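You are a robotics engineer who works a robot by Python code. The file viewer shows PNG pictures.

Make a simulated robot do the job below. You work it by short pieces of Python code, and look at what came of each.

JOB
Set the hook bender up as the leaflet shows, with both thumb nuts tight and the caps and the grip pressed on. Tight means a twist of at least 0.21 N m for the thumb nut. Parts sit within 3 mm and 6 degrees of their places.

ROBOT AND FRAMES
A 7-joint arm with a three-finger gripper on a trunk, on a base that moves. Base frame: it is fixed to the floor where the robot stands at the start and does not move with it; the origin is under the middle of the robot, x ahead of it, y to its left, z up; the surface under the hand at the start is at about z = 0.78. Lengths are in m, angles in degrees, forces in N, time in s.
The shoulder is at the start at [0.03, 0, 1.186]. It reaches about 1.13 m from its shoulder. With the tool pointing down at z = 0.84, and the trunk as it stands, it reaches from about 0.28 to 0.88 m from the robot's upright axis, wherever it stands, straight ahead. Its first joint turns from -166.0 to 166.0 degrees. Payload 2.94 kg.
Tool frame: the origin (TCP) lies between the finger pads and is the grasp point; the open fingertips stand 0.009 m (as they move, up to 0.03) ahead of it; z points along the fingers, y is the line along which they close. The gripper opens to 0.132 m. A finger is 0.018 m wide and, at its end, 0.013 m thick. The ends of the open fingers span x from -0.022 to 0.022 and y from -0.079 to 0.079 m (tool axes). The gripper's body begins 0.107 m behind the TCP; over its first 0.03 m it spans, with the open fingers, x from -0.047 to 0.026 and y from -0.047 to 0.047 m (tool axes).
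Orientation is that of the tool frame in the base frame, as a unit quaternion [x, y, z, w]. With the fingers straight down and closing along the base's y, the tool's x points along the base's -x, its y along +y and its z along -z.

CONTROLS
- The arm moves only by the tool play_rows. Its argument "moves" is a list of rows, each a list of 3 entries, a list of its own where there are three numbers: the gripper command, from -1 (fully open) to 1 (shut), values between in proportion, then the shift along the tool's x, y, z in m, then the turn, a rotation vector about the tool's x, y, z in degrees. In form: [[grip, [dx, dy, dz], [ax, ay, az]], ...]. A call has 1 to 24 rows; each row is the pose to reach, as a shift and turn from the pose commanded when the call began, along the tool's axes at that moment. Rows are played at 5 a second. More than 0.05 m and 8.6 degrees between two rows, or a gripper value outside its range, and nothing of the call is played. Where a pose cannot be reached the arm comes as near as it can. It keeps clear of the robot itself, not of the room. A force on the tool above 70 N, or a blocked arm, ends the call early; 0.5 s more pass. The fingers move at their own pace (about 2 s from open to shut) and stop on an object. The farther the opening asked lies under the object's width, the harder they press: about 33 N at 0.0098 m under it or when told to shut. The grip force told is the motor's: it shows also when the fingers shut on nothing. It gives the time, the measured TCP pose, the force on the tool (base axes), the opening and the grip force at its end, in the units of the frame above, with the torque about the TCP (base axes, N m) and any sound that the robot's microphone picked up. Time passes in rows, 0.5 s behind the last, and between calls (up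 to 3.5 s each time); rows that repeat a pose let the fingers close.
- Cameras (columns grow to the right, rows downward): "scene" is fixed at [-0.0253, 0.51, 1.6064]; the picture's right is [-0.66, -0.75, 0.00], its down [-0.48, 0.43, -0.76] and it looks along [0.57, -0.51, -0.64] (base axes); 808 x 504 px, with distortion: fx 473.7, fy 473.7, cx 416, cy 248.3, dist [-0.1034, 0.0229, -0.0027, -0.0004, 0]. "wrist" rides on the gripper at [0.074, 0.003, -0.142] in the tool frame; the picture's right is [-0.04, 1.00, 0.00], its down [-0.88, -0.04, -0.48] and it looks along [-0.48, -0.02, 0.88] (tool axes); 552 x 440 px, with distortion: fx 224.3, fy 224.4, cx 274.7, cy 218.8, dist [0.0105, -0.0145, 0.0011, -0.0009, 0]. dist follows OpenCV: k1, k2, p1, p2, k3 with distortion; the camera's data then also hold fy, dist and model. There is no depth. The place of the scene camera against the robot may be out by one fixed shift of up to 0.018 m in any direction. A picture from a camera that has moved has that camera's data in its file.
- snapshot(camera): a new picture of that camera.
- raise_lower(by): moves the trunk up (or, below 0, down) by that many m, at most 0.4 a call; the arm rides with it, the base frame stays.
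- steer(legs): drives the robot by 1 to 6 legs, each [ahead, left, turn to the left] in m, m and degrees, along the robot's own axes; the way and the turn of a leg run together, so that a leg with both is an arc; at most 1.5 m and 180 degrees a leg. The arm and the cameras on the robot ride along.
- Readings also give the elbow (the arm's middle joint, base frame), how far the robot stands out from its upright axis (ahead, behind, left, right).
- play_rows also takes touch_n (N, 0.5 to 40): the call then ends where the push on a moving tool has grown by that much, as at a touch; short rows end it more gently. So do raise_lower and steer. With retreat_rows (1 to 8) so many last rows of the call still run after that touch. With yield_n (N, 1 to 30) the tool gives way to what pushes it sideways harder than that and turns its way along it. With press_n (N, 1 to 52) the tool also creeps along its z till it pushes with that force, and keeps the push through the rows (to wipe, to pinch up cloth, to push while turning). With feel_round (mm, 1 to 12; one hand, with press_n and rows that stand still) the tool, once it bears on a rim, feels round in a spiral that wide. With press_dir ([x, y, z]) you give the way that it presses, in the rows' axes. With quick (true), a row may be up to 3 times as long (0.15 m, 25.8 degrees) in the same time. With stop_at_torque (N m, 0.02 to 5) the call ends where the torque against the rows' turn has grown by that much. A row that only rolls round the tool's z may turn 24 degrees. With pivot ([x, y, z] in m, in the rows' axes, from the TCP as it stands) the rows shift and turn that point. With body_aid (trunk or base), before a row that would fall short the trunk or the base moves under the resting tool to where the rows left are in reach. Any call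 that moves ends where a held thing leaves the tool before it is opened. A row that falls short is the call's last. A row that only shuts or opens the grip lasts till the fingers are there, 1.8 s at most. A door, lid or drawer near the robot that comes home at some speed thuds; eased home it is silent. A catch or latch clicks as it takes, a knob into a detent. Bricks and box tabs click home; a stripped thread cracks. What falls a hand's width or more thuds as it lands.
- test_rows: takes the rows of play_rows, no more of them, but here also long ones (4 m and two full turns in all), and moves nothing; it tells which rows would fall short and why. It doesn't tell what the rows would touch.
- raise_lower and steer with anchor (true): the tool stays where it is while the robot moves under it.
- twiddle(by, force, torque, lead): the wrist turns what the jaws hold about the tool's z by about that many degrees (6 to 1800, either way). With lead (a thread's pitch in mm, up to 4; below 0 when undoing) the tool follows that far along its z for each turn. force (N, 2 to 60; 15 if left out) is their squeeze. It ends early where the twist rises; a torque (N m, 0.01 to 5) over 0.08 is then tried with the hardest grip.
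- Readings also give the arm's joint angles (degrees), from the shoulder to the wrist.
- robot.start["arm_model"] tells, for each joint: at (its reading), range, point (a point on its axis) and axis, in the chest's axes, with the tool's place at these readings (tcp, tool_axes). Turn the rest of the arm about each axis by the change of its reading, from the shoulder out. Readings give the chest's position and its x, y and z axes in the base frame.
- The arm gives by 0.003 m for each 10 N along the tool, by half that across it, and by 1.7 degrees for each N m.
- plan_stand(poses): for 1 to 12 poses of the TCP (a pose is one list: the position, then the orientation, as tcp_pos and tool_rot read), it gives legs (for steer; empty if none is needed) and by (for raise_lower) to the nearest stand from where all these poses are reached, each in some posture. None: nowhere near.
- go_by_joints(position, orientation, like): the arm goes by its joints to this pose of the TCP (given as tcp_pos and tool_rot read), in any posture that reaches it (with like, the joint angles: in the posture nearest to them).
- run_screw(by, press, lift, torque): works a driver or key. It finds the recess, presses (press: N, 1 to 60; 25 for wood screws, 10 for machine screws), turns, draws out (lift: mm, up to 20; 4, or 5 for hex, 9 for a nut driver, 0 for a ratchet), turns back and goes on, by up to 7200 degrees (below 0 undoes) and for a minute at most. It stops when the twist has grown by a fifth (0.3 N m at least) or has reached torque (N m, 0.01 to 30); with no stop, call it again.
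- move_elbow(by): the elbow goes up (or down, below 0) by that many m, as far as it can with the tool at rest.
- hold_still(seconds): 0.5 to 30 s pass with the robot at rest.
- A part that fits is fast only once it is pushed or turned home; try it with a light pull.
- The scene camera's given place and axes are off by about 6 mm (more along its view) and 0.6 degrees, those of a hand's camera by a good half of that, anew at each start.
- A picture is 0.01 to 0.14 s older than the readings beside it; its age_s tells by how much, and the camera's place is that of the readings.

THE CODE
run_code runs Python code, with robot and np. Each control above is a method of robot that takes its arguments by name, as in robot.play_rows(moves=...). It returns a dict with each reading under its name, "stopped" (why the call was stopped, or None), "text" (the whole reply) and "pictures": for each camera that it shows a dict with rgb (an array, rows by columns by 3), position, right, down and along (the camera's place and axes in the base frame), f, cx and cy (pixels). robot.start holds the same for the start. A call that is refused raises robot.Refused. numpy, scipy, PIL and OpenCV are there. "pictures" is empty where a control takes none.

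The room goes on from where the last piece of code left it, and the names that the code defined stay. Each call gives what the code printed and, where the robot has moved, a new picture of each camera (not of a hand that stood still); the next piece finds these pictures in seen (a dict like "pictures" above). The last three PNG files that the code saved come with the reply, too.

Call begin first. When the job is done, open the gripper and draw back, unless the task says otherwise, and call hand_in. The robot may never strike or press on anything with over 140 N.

Request:
begin()

```text
The code runs in /workdir/runs/start0.
clock: 0.0
tcp_pos: [0.4981, -0.0031, 1.0333]
tool_rot: [0.0, 1.0, -0.001, -0.001]
wrist_force: [0.0, 0.3, 1.0]
wrist_torque: [0.0, -0.01, -0.01]
gripper_width: 0.1319
grasp_force: 0.0
joint angles: [0.6, 2.9, 26.3, 108.8, 0.0, 41.8, -0.6]
elbow: [0.1881, 0.0004, 1.5824]
trunk travel left (down, up): [-0.25, 0.29]
robot x, y, heading: [0.0002, 0.0033, -0.1]
stands out: [0.551, 0.27, 0.275, 0.27]
chest position: [0.003, 0.0013, 1.1848]
chest axes: [[1.0, 0.0, -0.0037], [0.0, 1.0, -0.0009], [0.0037, 0.0009, 1.0]]
at 0 s; pictures: scene, wrist
```

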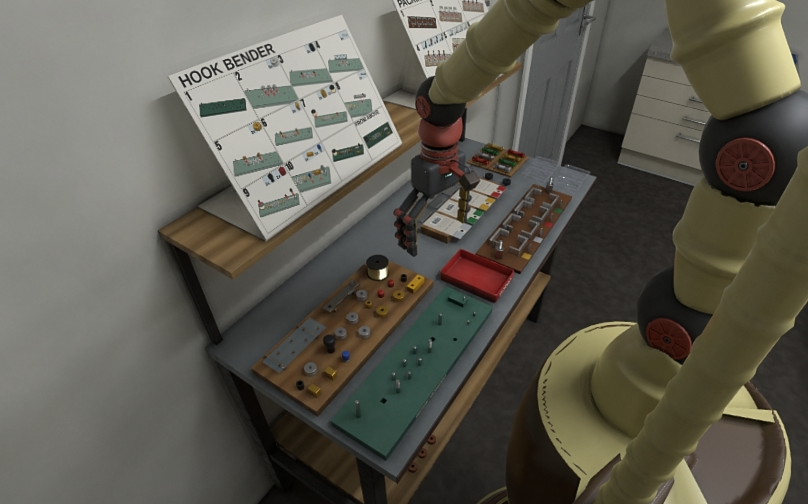

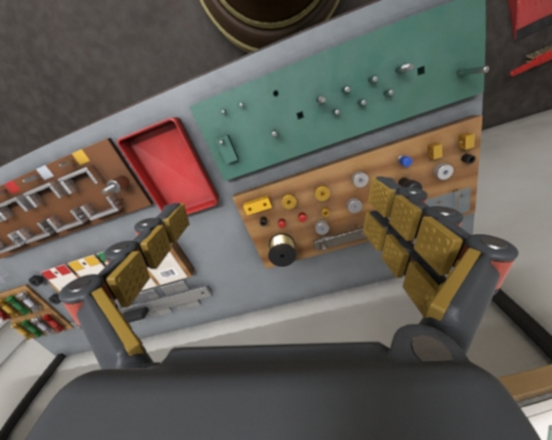

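```python
import cv2, numpy as np
from PIL import Image
s=robot.start
print(s.keys())
for k,v in s.items():
    if k not in('pictures','text'): print(k,v)
for c,p in s['pictures'].items():
    print(c,{k:v for k,v in p.items() if k!='rgb'})
im=Image.fromarray(s['pictures']['scene']['rgb'])
im.crop((160,0,420,250)).resize((1300,1250),Image.LANCZOS).save('a.png')
im.crop((240,230,520,470)).resize((1400,1200),Image.LANCZOS).save('b.png')
```

```text
dict_keys(['stopped', 'text', 'clock', 'tcp_pos', 'tool_rot', 'wrist_force', 'wrist_torque', 'gripper_width', 'grasp_force', 'joint angles', 'elbow', 'trunk travel left (down, up)', 'robot x, y, heading', 'stands out', 'chest position', 'chest axes', 'pictures', 'arm_model'])
stopped None
clock 0.0
tcp_pos [0.4981, -0.0031, 1.0333]
tool_rot [0.0, 1.0, -0.001, -0.001]
wrist_force [0.0, 0.3, 1.0]
wrist_torque [0.0, -0.01, -0.01]
gripper_width 0.1319
grasp_force 0.0
joint angles [0.6, 2.9, 26.3, 108.8, 0.0, 41.8, -0.6]
elbow [0.1881, 0.0004, 1.5824]
trunk travel left (down, up) [-0.25, 0.29]
robot x, y, heading [0.0002, 0.0033, -0.1]
stands out [0.551, 0.27, 0.275, 0.27]
chest position [0.003, 0.0013, 1.1848]
chest axes [[1.0, 0.0, -0.0037], [0.0, 1.0, -0.0009], [0.0037, 0.0009, 1.0]]
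arm_model {'at': [0.58, 2.92, 26.33, 108.83, 0.0, 41.76, -0.58], 'range': [[-164.0, 164.0], [-84.0, 118.0], [-26.0, 95.0], [2.0, 147.0], [-164.0, 164.0], [-115.0, 115.0], [-172.0, 172.0]], 'point': [[0.0262, -0.0009, -0.1768], [0.0256, -0.0011, 0.0012], [0.0361, -0.0014, 0.2245], [0.181, -0.003, 0.3999], [0.3004, -0.0042, 0.3298], [0.4887, -0.0059, 0.1216], [0.4892, -0.0058, 0.0516]], 'axis': [[0.0037, 0.0009, -1.0], [0.01, 0.9999, 0.001], [0.01, 0.9999, 0.001], [0.01, 0.9999, 0.001], [0.6708, -0.006, -0.7416], [0.01, 0.9999, 0.0009], [0.0064, 0.0009, -1.0]], 'slides': [False, False, False, False, False, False, False], 'tcp': [0.4904, -0.0056, -0.1464], 'tool_axes': [[-1.0, -0.0001, -0.0064], [-0.0001, 1.0, 0.0009], [0.0064, 0.0009, -1.0]]}
scene {'position': array([-0.0253,  0.51  ,  1.6064]), 'right': array([-0.6636, -0.7481,  0.    ]), 'down': array([-0.4819,  0.4275, -0.7649]), 'along': array([ 0.5722, -0.5076, -0.6441]), 'f': 473.7, 'cx': 416.0, 'cy': 248.3, 'fy': 473.7, 'dist': array([-0.1034,  0.0229, -0.0027, -0.0004,  0.    ]), 'model': 'radial', 'age_s': 0.036}
wrist {'position': array([ 4.2450e-01, -6.0000e-04,  1.1774e+00]), 'right': array([4.220e-02, 9.991e-01, 1.000e-04]), 'down': array([ 0.8798, -0.0372,  0.4739]), 'along': array([ 0.4735, -0.0199, -0.8806]), 'f': 224.3, 'cx': 274.7, 'cy': 218.8, 'fy': 224.4, 'dist': array([ 0.0105, -0.0145,  0.0011, -0.0009,  0.    ]), 'model': 'radial', 'age_s': 0.021}
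at 0 s; pictures: a.png, b.png
```

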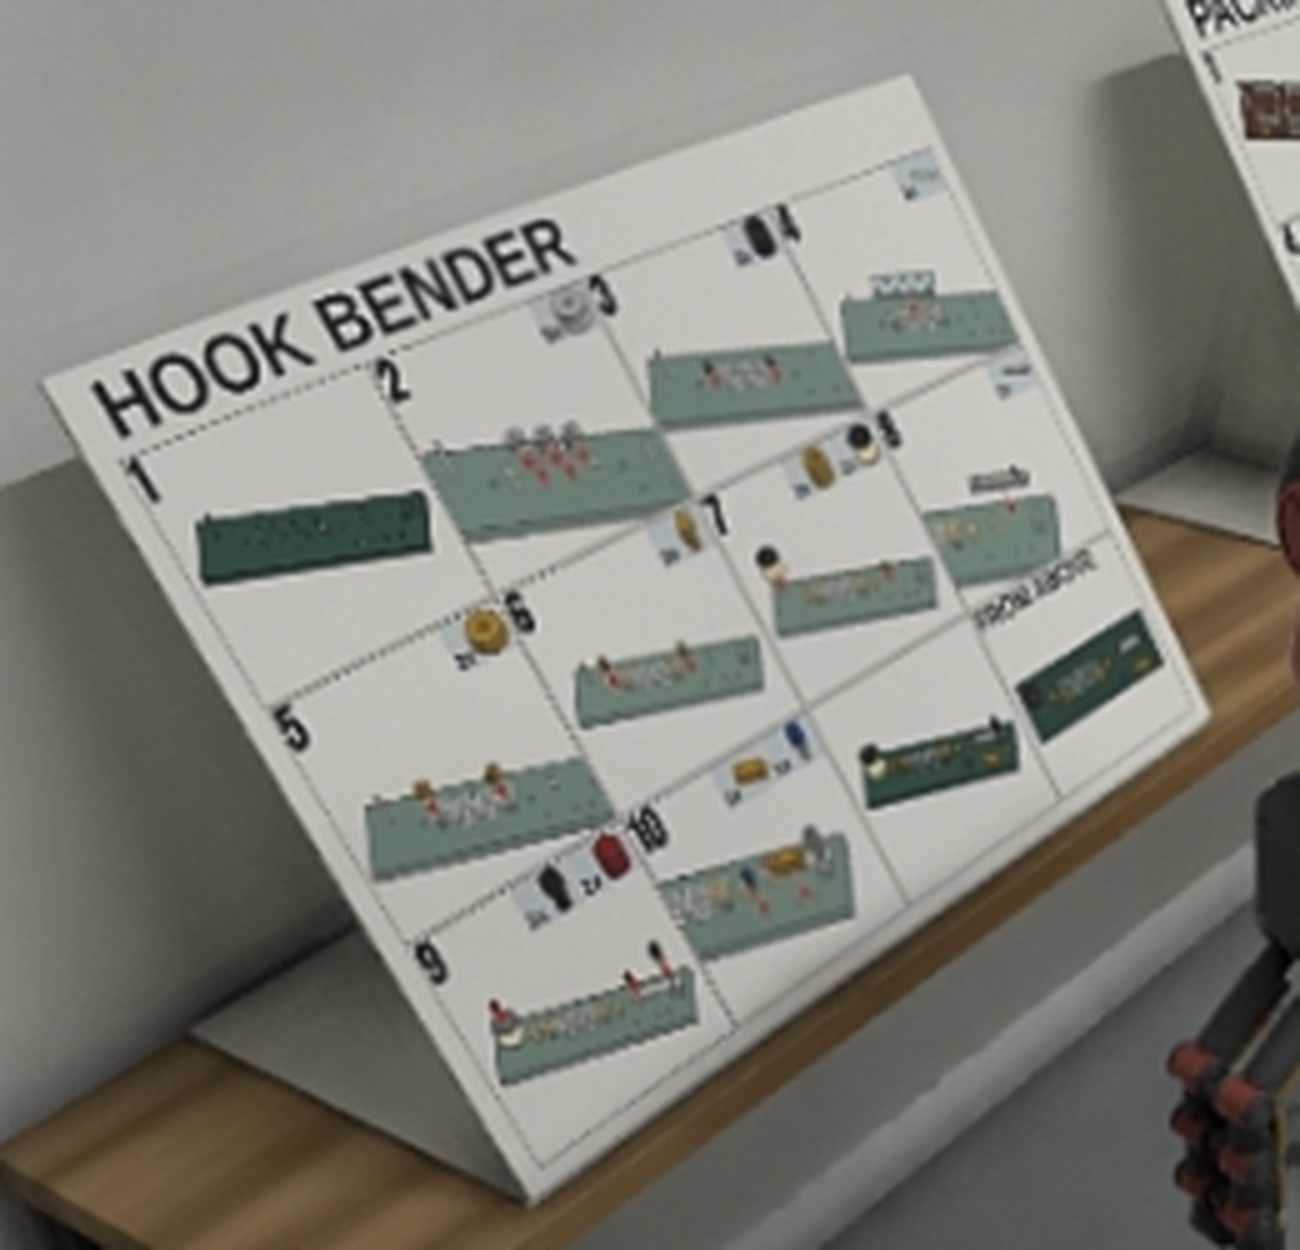

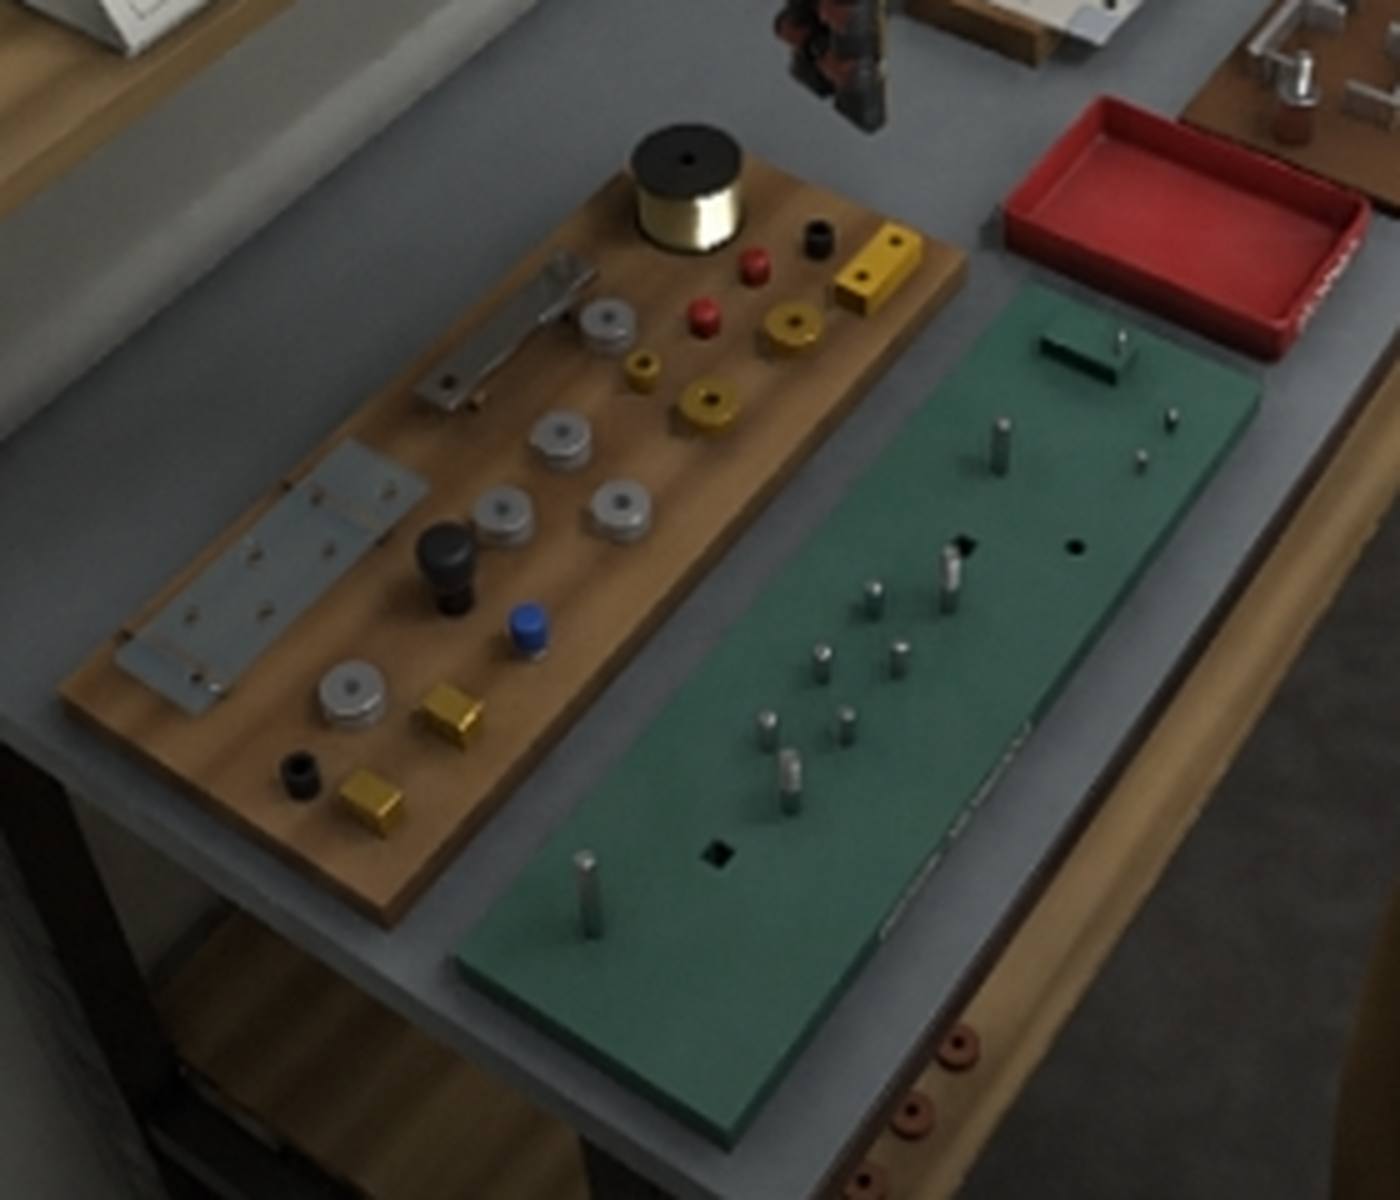

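```python
from scipy.spatial.transform import Rotation as Rot
import time
def ray(p,u,v):
    K=np.array([[p['f'],0,p['cx']],[0,p.get('fy',p['f']),p['cy']],[0,0,1]])
    n=cv2.undistortPointsIter(np.array([[[u,v]]],float),K,np.array(p['dist'],float),None,None,(cv2.TERM_CRITERIA_COUNT|cv2.TERM_CRITERIA_EPS,50,1e-9))[0,0]
    d=n[0]*np.array(p['right'])+n[1]*np.array(p['down'])+np.array(p['along'])
    return np.array(p['position']),d/np.linalg.norm(d)
def hit(p,u,v,z):
    o,d=ray(p,u,v); return o+d*(z-o[2])/d[2]
def proj(p,X):
    X=np.atleast_2d(X)-np.array(p['position'])
    x=X@np.array(p['right']);y=X@np.array(p['down']);z=X@np.array(p['along'])
    x=x/z;y=y/z;k1,k2,p1,p2,k3=p['dist'];r2=x*x+y*y;rad=1+k1*r2+k2*r2*r2+k3*r2**3
    xd=x*rad+2*p1*x*y+p2*(r2+2*x*x);yd=y*rad+p1*(r2+2*y*y)+2*p2*x*y
    return np.stack([p['f']*xd+p['cx'],p.get('fy',p['f'])*yd+p['cy']],-1)
def tri(obs):
    A=np.zeros((3,3));b=np.zeros(3)
    for p,u,v in obs:
        o,d=ray(p,u,v);M=np.eye(3)-np.outer(d,d);A+=M;b+=M@o
    X=np.linalg.solve(A,b)
    return X,[np.round(proj(p,X)[0]-[u,v],1) for p,u,v in obs]
np.set_printoptions(precision=4,suppress=True,linewidth=160)
S0=s['pictures']['scene'];W0=s['pictures']['wrist']
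for n,(u,v) in dict(g1=(331.5,422),g2=(386,456),g3=(492,306),g4=(446,287),t1=(252.5,368),t2=(318,412),t3=(433,281)).items():
    print(n,hit(S0,u,v,0.795))
print(tri([(S0,377.5,262),(W0,283,257)]))
print(tri([(S0,446,287),(W0,228,180)]))
print(tri([(S0,492,306),(W0,192,105)]))
for z in (0.95,1.0,1.05,1.1): print(z,hit(S0,266,240,z),hit(S0,402,143,z),hit(S0,160,232,z),hit(S0,232,272,z))
```

```text
g1 [0.4216 0.3255 0.795 ]
g2 [0.3022 0.2905 0.795 ]
g3 [ 0.4213 -0.1233  0.795 ]
g4 [ 0.538  -0.0871  0.795 ]
t1 [0.6315 0.3811 0.795 ]
t2 [0.4561 0.3331 0.795 ]
t3 [ 0.5743 -0.0778  0.795 ]
(array([0.6915, 0.0036, 0.8307]), [array([-0.8, -1. ]), array([-0.3, -1.6])])
(array([ 0.549 , -0.0931,  0.7842]), [array([-1.5, -0.4]), array([-1.4, -1.7])])
(array([ 0.428 , -0.1309,  0.7839]), [array([-0.5,  0.1]), array([-0.7, -0.5])])
0.95 [0.7997 0.223  0.95  ] [ 0.9442 -0.2951  0.95  ] [0.9931 0.3974 0.95  ] [0.7522 0.327  0.95  ]
1.0 [0.7369 0.2449 1.    ] [ 0.8704 -0.2338  1.    ] [0.9155 0.406  1.    ] [0.6929 0.3409 1.    ]
1.05 [0.674  0.2667 1.05  ] [ 0.7965 -0.1724  1.05  ] [0.8379 0.4145 1.05  ] [0.6337 0.3549 1.05  ]
1.1 [0.6112 0.2886 1.1   ] [ 0.7227 -0.1111  1.1   ] [0.7603 0.4231 1.1   ] [0.5745 0.3688 1.1   ]
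at 0 s; pictures: none, as the robot has not moved
```

```python
cur=dict(s); LOG=[]
G=[-1.0]
def upd(r):
    global cur
    cur=r; return r
def P(): return np.array(cur['tcp_pos'],float)
def Rm(): return Rot.from_quat(cur['tool_rot']).as_matrix()
R_DOWN=np.array([[-1,0,0],[0,1,0],[0,0,-1.]])
def Rz(a): return Rot.from_euler('z',a,degrees=True).as_matrix()
def Rt(yaw=0,pitch=0,roll=0):
    # yaw about base z; pitch>0 tilts the fingers toward tool -x (forward at yaw 0)
    return Rz(yaw)@R_DOWN@Rot.from_euler('y',-pitch,degrees=True).as_matrix()@Rot.from_euler('x',roll,degrees=True).as_matrix()
def brief(r=None):
    r=r or cur
    print('t',r['clock'],'p',r['tcp_pos'],'F',r['wrist_force'],'T',r['wrist_torque'],'w',r['gripper_width'],'gf',r['grasp_force'],'stop',r['stopped'])
def mkrows(pos,R,grip,step=0.04,astep=8):
    p0,R0=P(),Rm()
    d=R0.T@(np.array(pos)-p0); rv=Rot.from_matrix(R0.T@R).as_rotvec(degrees=True)
    n=int(max(1,np.ceil(np.linalg.norm(d)/step),np.ceil(np.linalg.norm(rv)/astep)))
    return [[float(grip),(d*i/n).tolist(),(rv*i/n).tolist()] for i in range(1,n+1)]
def goto(pos,R=None,grip=None,step=0.04,astep=8,hold=0,**kw):
    if R is None: R=Rm()
    if grip is not None: G[0]=grip
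    while True:
        rows=mkrows(pos,R,G[0],step,astep)
        rows+= [rows[-1]]*hold
        r=upd(robot.play_rows(moves=rows[:24],**kw))
        if r['stopped']: print('STOP',r['stopped']); return r
        if len(rows)-hold<=24: return r
def test(pos,R):
    p0,R0=P(),Rm()
    d=R0.T@(np.array(pos)-p0); rv=Rot.from_matrix(R0.T@R).as_rotvec(degrees=True)
    return robot.test_rows(moves=[[G[0],d.tolist(),rv.tolist()]])['text']
print(Rt(16,50))
print(test([0.52,0.0,1.22],Rt(16,50)))
r=goto([0.52,0.0,1.22],Rt(16,50)); print(r['text']); print(r['pictures'].keys())
```

```text
[[-0.6179 -0.2756  0.7364]
 [-0.1772  0.9613  0.2112]
 [-0.766   0.     -0.6428]]
every row is in reach
clock: 2.7
tcp_pos: [0.5156, 0.0001, 1.2227]
tool_rot: [-0.127, 0.897, 0.059, 0.42]
wrist_force: [0.4, -0.4, -0.3]
wrist_torque: [-0.02, 0.01, 0.02]
gripper_width: 0.1319
grasp_force: 0.1
joint angles: [11.4, -40.8, 46.5, 115.4, 61.3, 23.8, -77.5]
elbow: [-0.0556, 0.0149, 1.5739]
joints allow a turn about the tool's z of: [270.0, -120.0]
trunk travel left (down, up): [-0.25, 0.29]
robot x, y, heading: [0.0002, 0.0033, -0.1]
stands out: [0.55, 0.27, 0.275, 0.27]
chest position: [0.0014, 0.001, 1.1862]
chest axes: [[1.0, 0.0, -0.0014], [0.0, 1.0, -0.0009], [0.0014, 0.0009, 1.0]]
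dict_keys([])
at 3 s; pictures: scene, wrist
```

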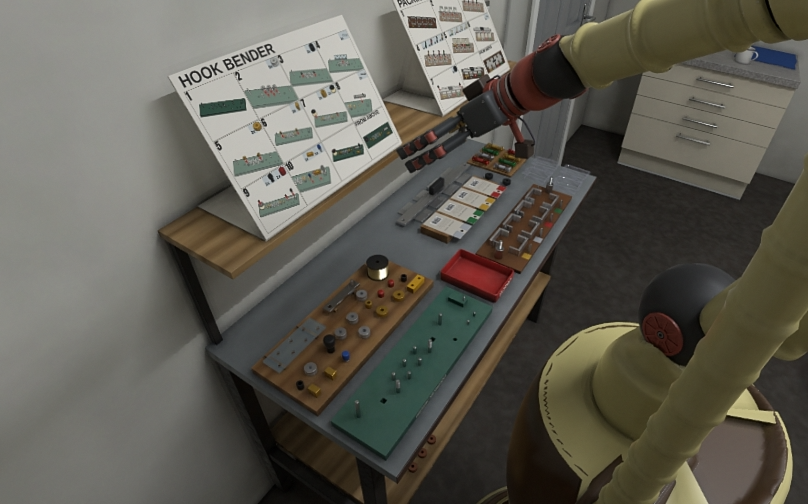

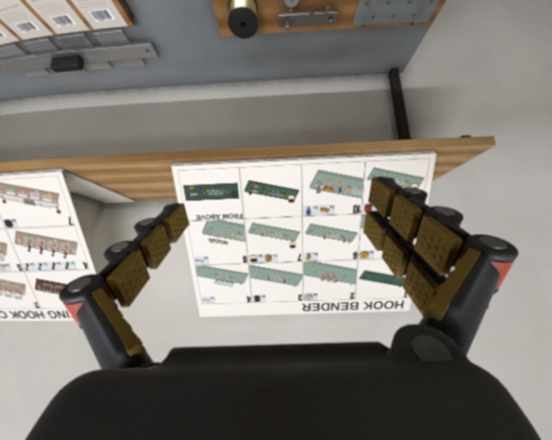

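```python
S=seen['scene'];W=seen['wrist']
BL,e1=tri([(S,266,240),(W,436,152)]);BR,e2=tri([(S,402,143),(W,172,165)]);TR,e3=tri([(S,342,15),(W,200,317)])
print(BL,e1,BR,e2,TR,e3)
ex=(BR-BL);Lw=np.linalg.norm(ex);ex/=Lw;ey=TR-BR;Lh=np.linalg.norm(ey);ey/=Lh
nrm=np.cross(ex,ey);print(Lw,Lh,ex,ey,nrm,ex@ey)
print(tri([(S,232,272),(W,494,139)]))
```

```text
[0.6126 0.2879 1.0975] [array([0.2, 0.6]), array([-0.3,  0.7])] [ 0.7183 -0.1076  1.1032] [array([ 0. , -0.1]), array([ 0. , -0.1])] [ 0.8593 -0.068   1.3568] [array([-0.5,  0.7]), array([-0.6,  0.9])]
0.4094097406142522 0.2928250694875204 [ 0.2582 -0.966   0.0139] [0.4813 0.135  0.8661] [-0.8385 -0.2169  0.4997] 0.00592291234495747
(array([0.582 , 0.3664, 1.0873]), [array([1.4, 2.7]), array([-1.7,  3.3])])
at 3 s; pictures: none, as the robot has not moved
```

```python
YAW=15.0
def snap(c='wrist'):
    r=robot.snapshot(camera=c); return r['pictures'][c]
def rectify(p,O,ax,ay,x0,x1,y0,y1,res):
    xs=np.arange(x0,x1,res);ys=np.arange(y1,y0,-res)
    X=O+xs[None,:,None]*ax+ys[:,None,None]*ay
    uv=proj(p,X.reshape(-1,3)).reshape(len(ys),len(xs),2).astype(np.float32)
    return cv2.remap(p['rgb'],uv[...,0],uv[...,1],cv2.INTER_CUBIC)
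def save(a,n): Image.fromarray(a).save(n)
LF={}
def leafview(a,b,d=0.05):
    goto(BL+ex*a+ey*(b+0.074)+nrm*d,Rt(YAW,60),hold=2); brief()
    p=snap(); LF[(a,b)]=p; return p
print(test(BL+ex*0.11+ey*(0.21+0.074)+nrm*0.05,Rt(YAW,60)))
goto(BL+ex*0.2+ey*(0.21+0.074)+nrm*0.12,Rt(YAW,60))
p=leafview(0.11,0.21)
save(rectify(p,BL,ex,ey,0,0.22,0.15,0.27,0.00015),'a.png')
p=leafview(0.30,0.21)
save(rectify(p,BL,ex,ey,0.19,0.41,0.15,0.27,0.00015),'b.png')
```

```text
every row is in reach
t 7.3 p [0.733, 0.2068, 1.3666] F [0.1, -0.2, -0.5] T [0.02, -0.01, -0.04] w 0.1319 gf 0.1 stop None
t 9.8 p [0.7855, 0.0265, 1.3753] F [0.3, 0.2, -0.5] T [0.01, -0.01, 0.02] w 0.1319 gf 0.0 stop None
at 10 s; pictures: scene, wrist, a.png, b.png
```

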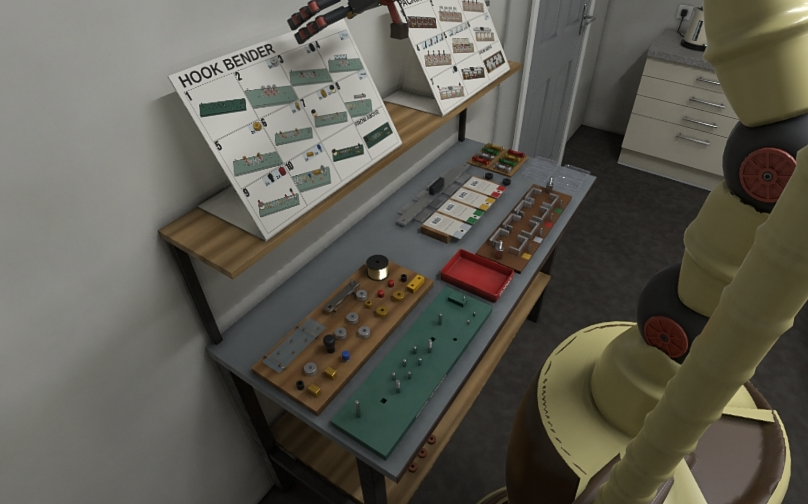

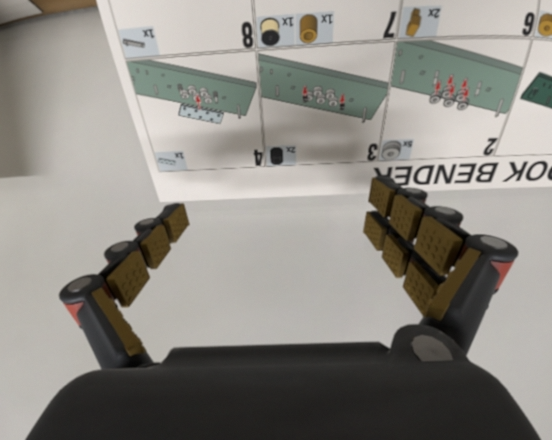

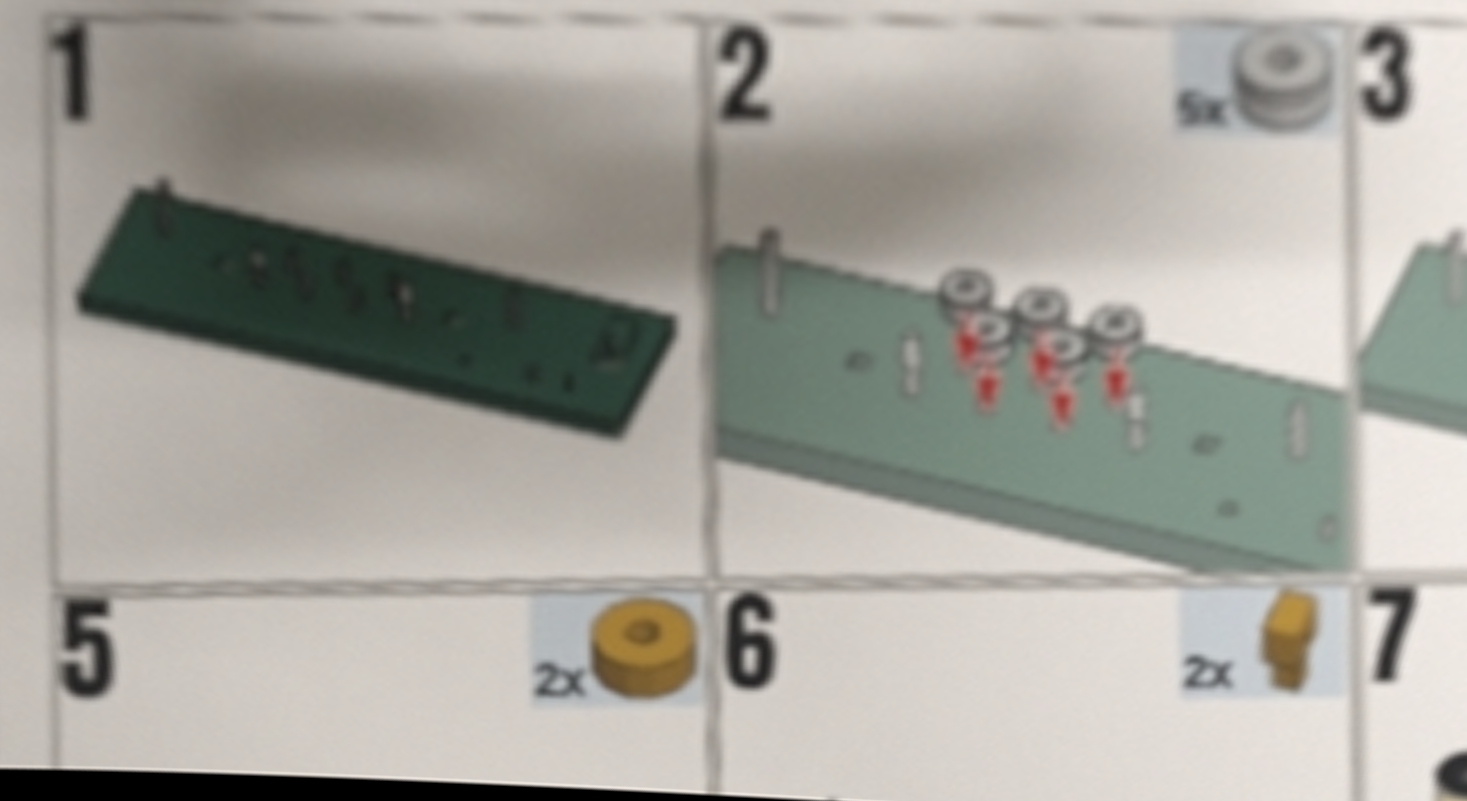

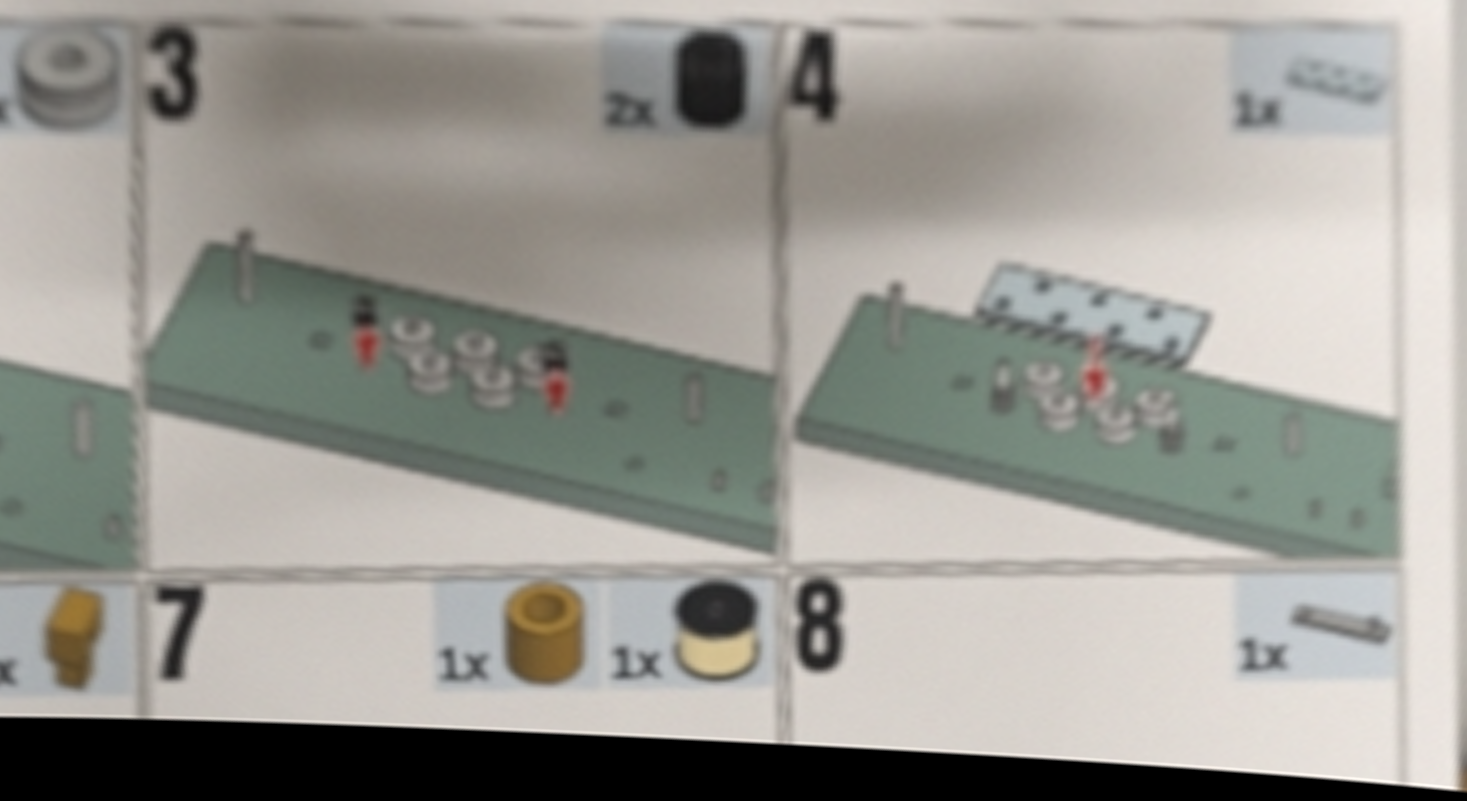

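```python
p=leafview(0.30,0.135,0.04)
save(rectify(p,BL,ex,ey,0.19,0.41,0.08,0.19,0.00015),'b.png')
p=leafview(0.11,0.135,0.04)
save(rectify(p,BL,ex,ey,0,0.22,0.08,0.19,0.00015),'a.png')
```

```text
t 11.0 p [0.7558, 0.0164, 1.304] F [-0.7, 0.1, 0.4] T [0.0, 0.0, 0.0] w 0.1319 gf 0.1 stop None
t 12.9 p [0.7061, 0.202, 1.2999] F [-1.0, 0.6, 0.1] T [-0.04, 0.0, -0.02] w 0.1319 gf 0.1 stop None
at 13 s; pictures: scene, wrist, b.png, a.png
```

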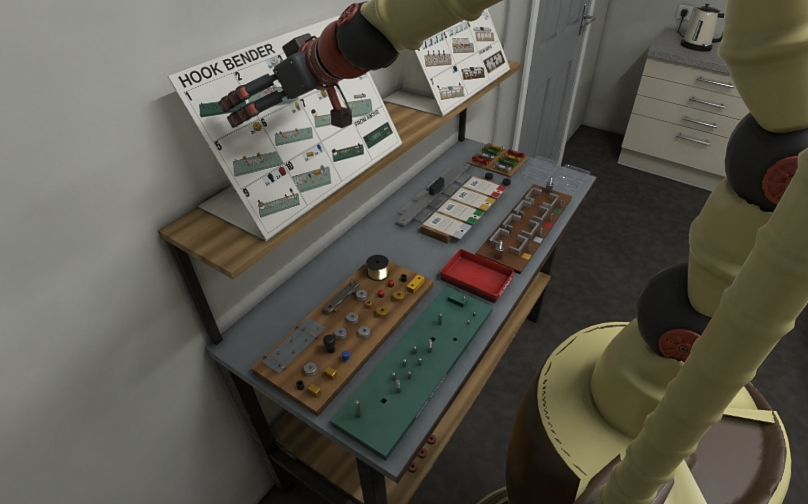

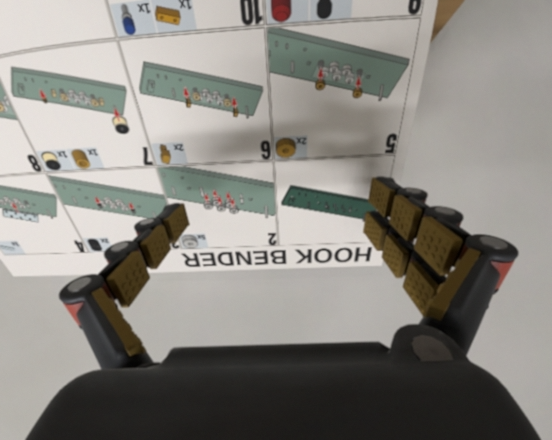

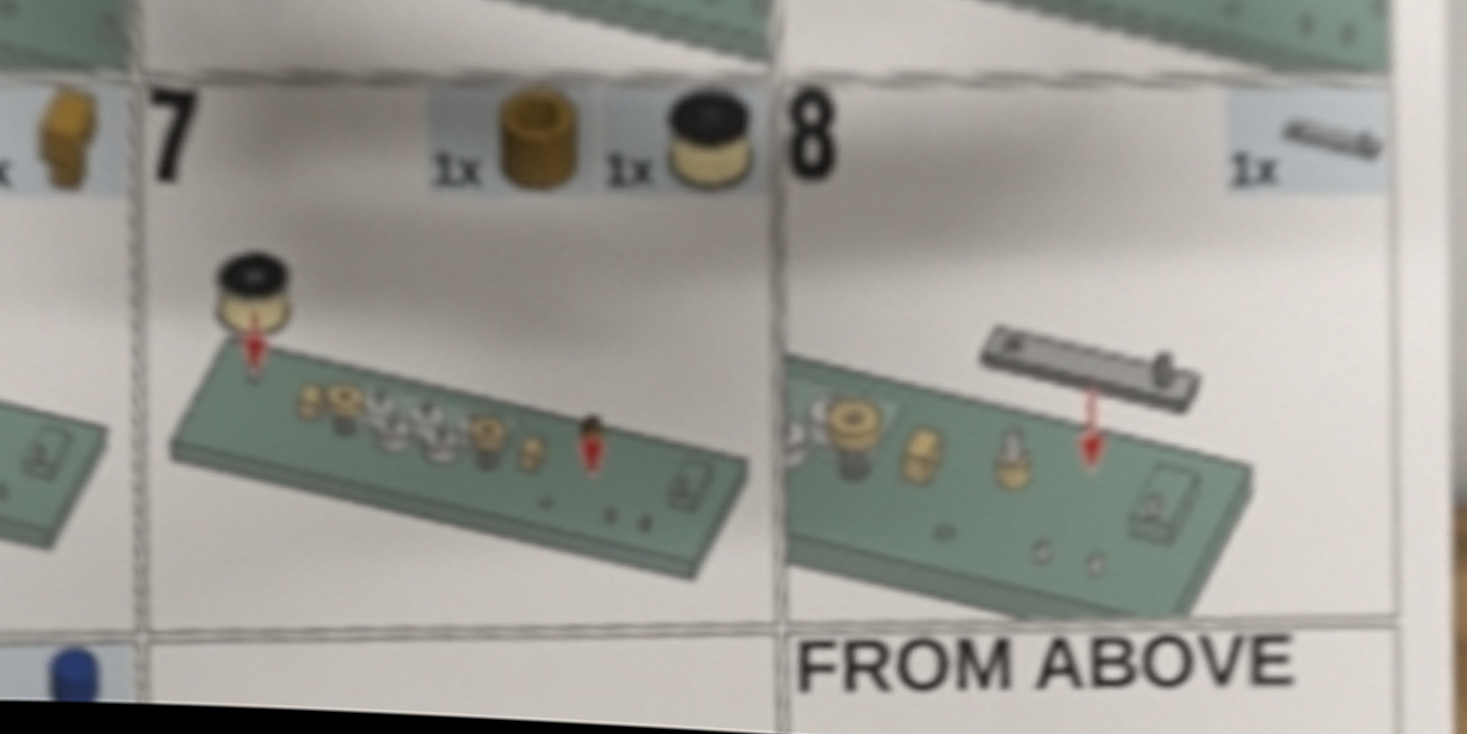

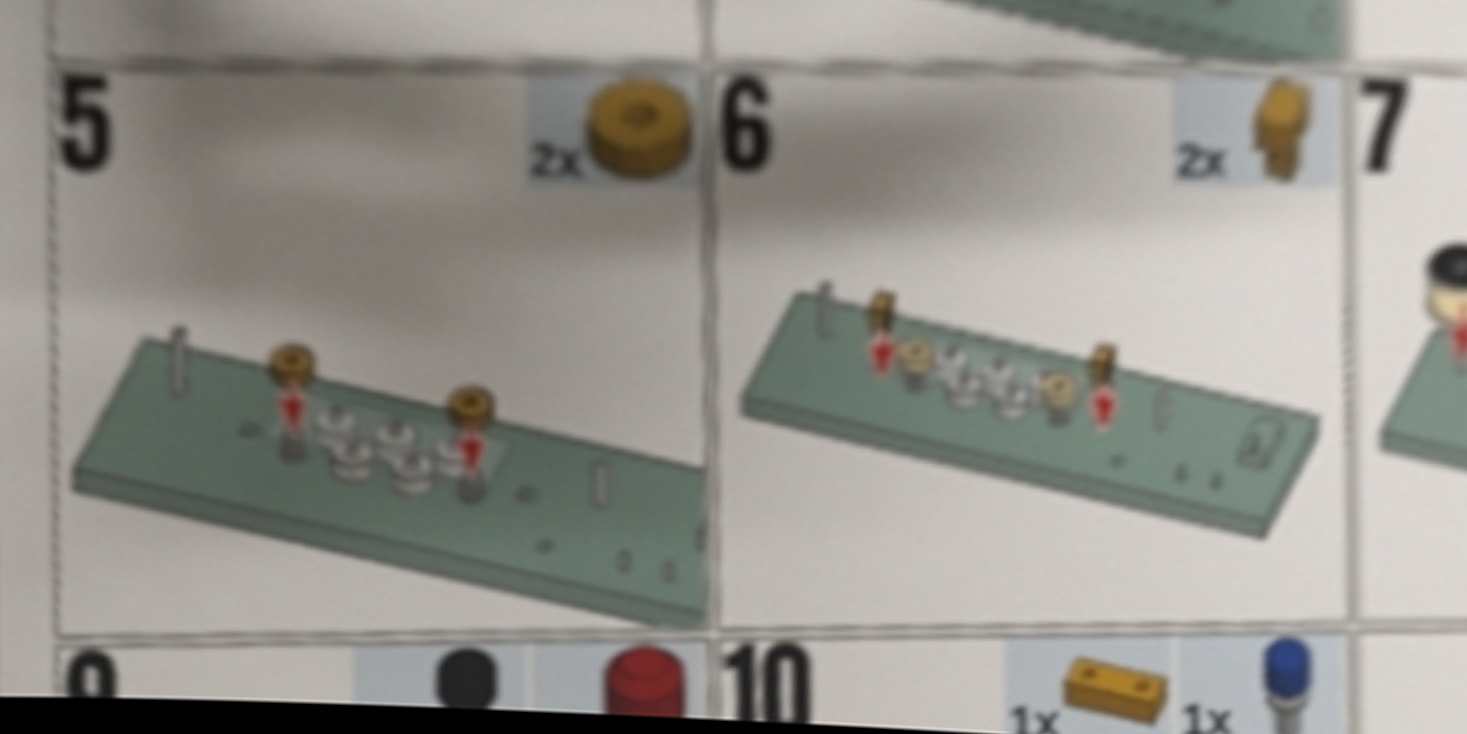

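```python
p=leafview(0.11,0.05,0.04)
save(rectify(p,BL,ex,ey,0,0.22,0.0,0.11,0.00015),'c.png')
p=leafview(0.30,0.05,0.04)
save(rectify(p,BL,ex,ey,0.19,0.41,0.0,0.11,0.00015),'d.png')
```

```text
t 13.9 p [0.6677, 0.1915, 1.2262] F [-0.4, -0.1, -0.2] T [0.02, 0.03, 0.0] w 0.1319 gf 0.1 stop None
t 15.6 p [0.7144, 0.0037, 1.2278] F [0.2, 0.7, -0.5] T [-0.02, -0.02, 0.0] w 0.1319 gf 0.2 stop None
at 16 s; pictures: scene, wrist, c.png, d.png
```

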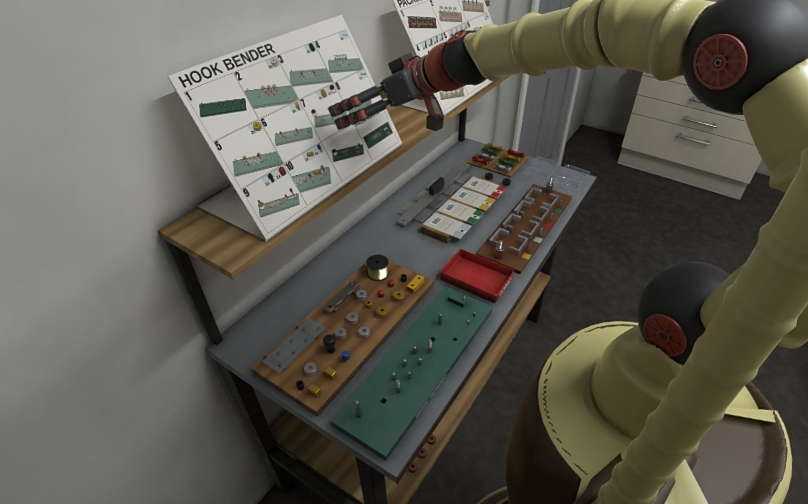

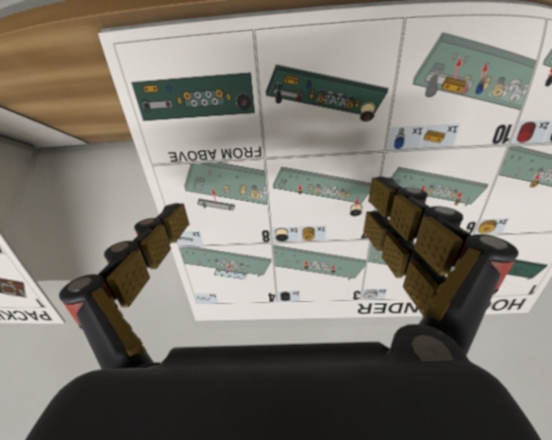

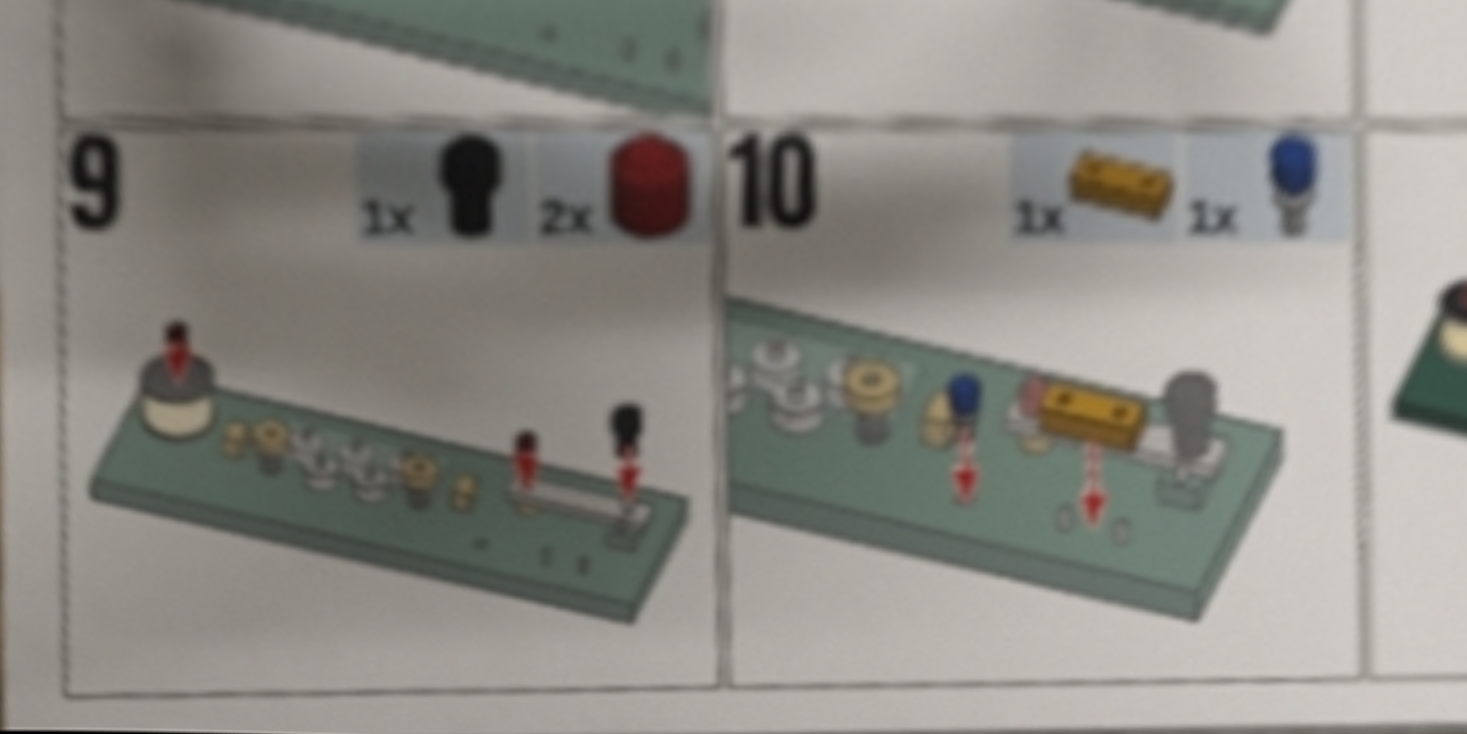

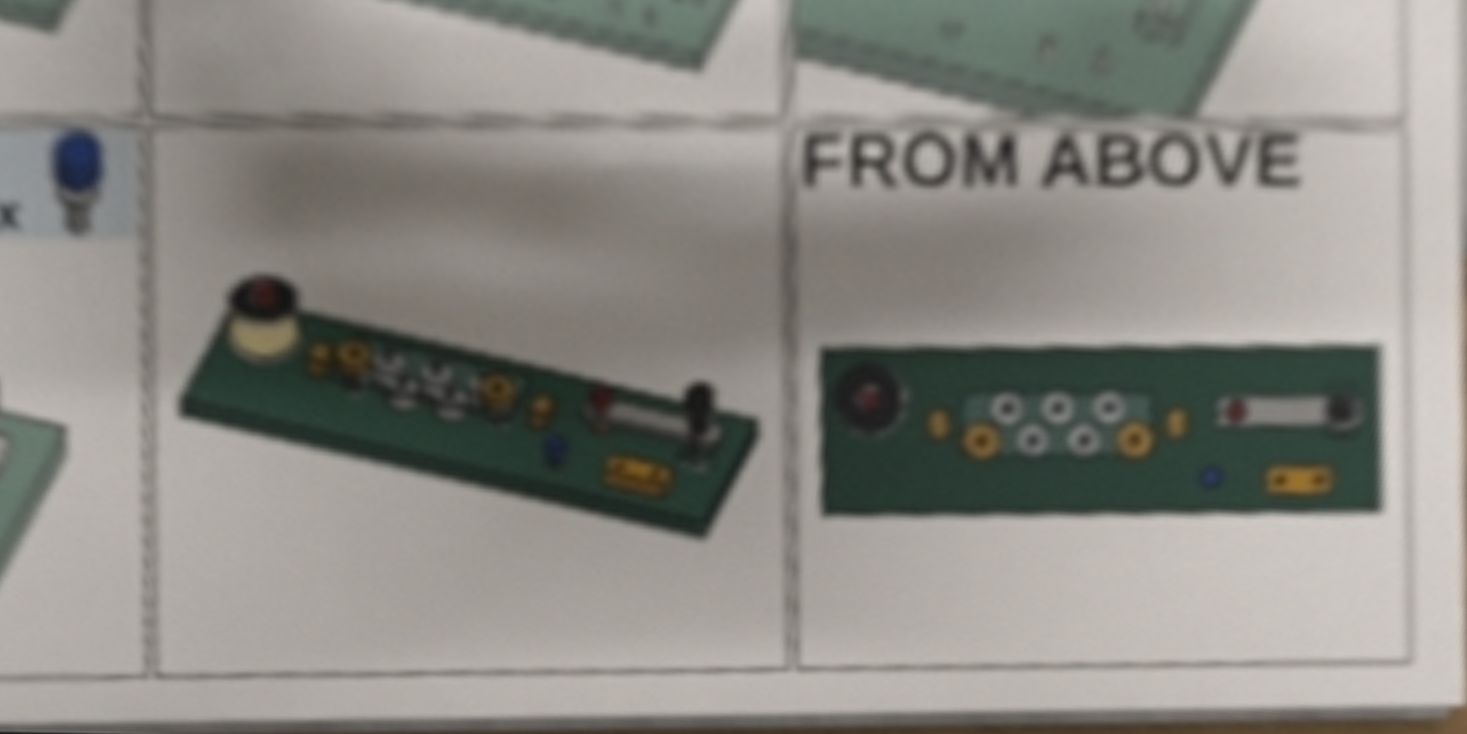

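```python
U=np.array([np.cos(np.radians(YAW)),np.sin(np.radians(YAW)),0]);V=np.array([-U[1],U[0],0]);Z=np.array([0,0,1.])
def B(u,v,z): return U*u+V*v+Z*z
def toB(p): p=np.array(p); return np.array([p@U,p@V,p[2]])
print(toB(BL),toB(BR),toB([0.582,0.3664,1.0873]))
goto(B(0.55,-0.05,1.2),Rt(YAW,50))
goto(B(0.50,0,1.0),Rt(YAW,0),hold=2); brief()
VIEWS=[]
def view(tag=None):
    r=robot.snapshot(camera='wrist'); p=dict(r['pictures']['wrist']); p['tp']=P(); p['tR']=Rm(); p['tag']=tag; VIEWS.append(p); return p
p=view()
print(robot.snapshot(camera='wrist').keys())
print(Rm().T@(p['position']-P()),Rm().T@p['right'],Rm().T@p['down'],Rm().T@p['along'])
save(cv2.resize(p['rgb'][::-1,::-1],None,fx=2.5,fy=2.5,interpolation=cv2.INTER_CUBIC),'a.png')
```

```text
[0.6663 0.1196 1.0975] [ 0.666  -0.2898  1.1032] [0.657  0.2033 1.0873]
t 19.7 p [0.4825, 0.1328, 1.0] F [-0.5, -0.4, -0.5] T [-0.01, 0.01, -0.01] w 0.1319 gf 0.1 stop None
dict_keys(['stopped', 'text', 'taken', 'pictures'])
[ 0.0737  0.0038 -0.1429] [-0.0411  0.9991 -0.0002] [-0.8784 -0.0362 -0.4765] [-0.4761 -0.0194  0.8791]
at 20 s; pictures: scene, wrist, a.png
```

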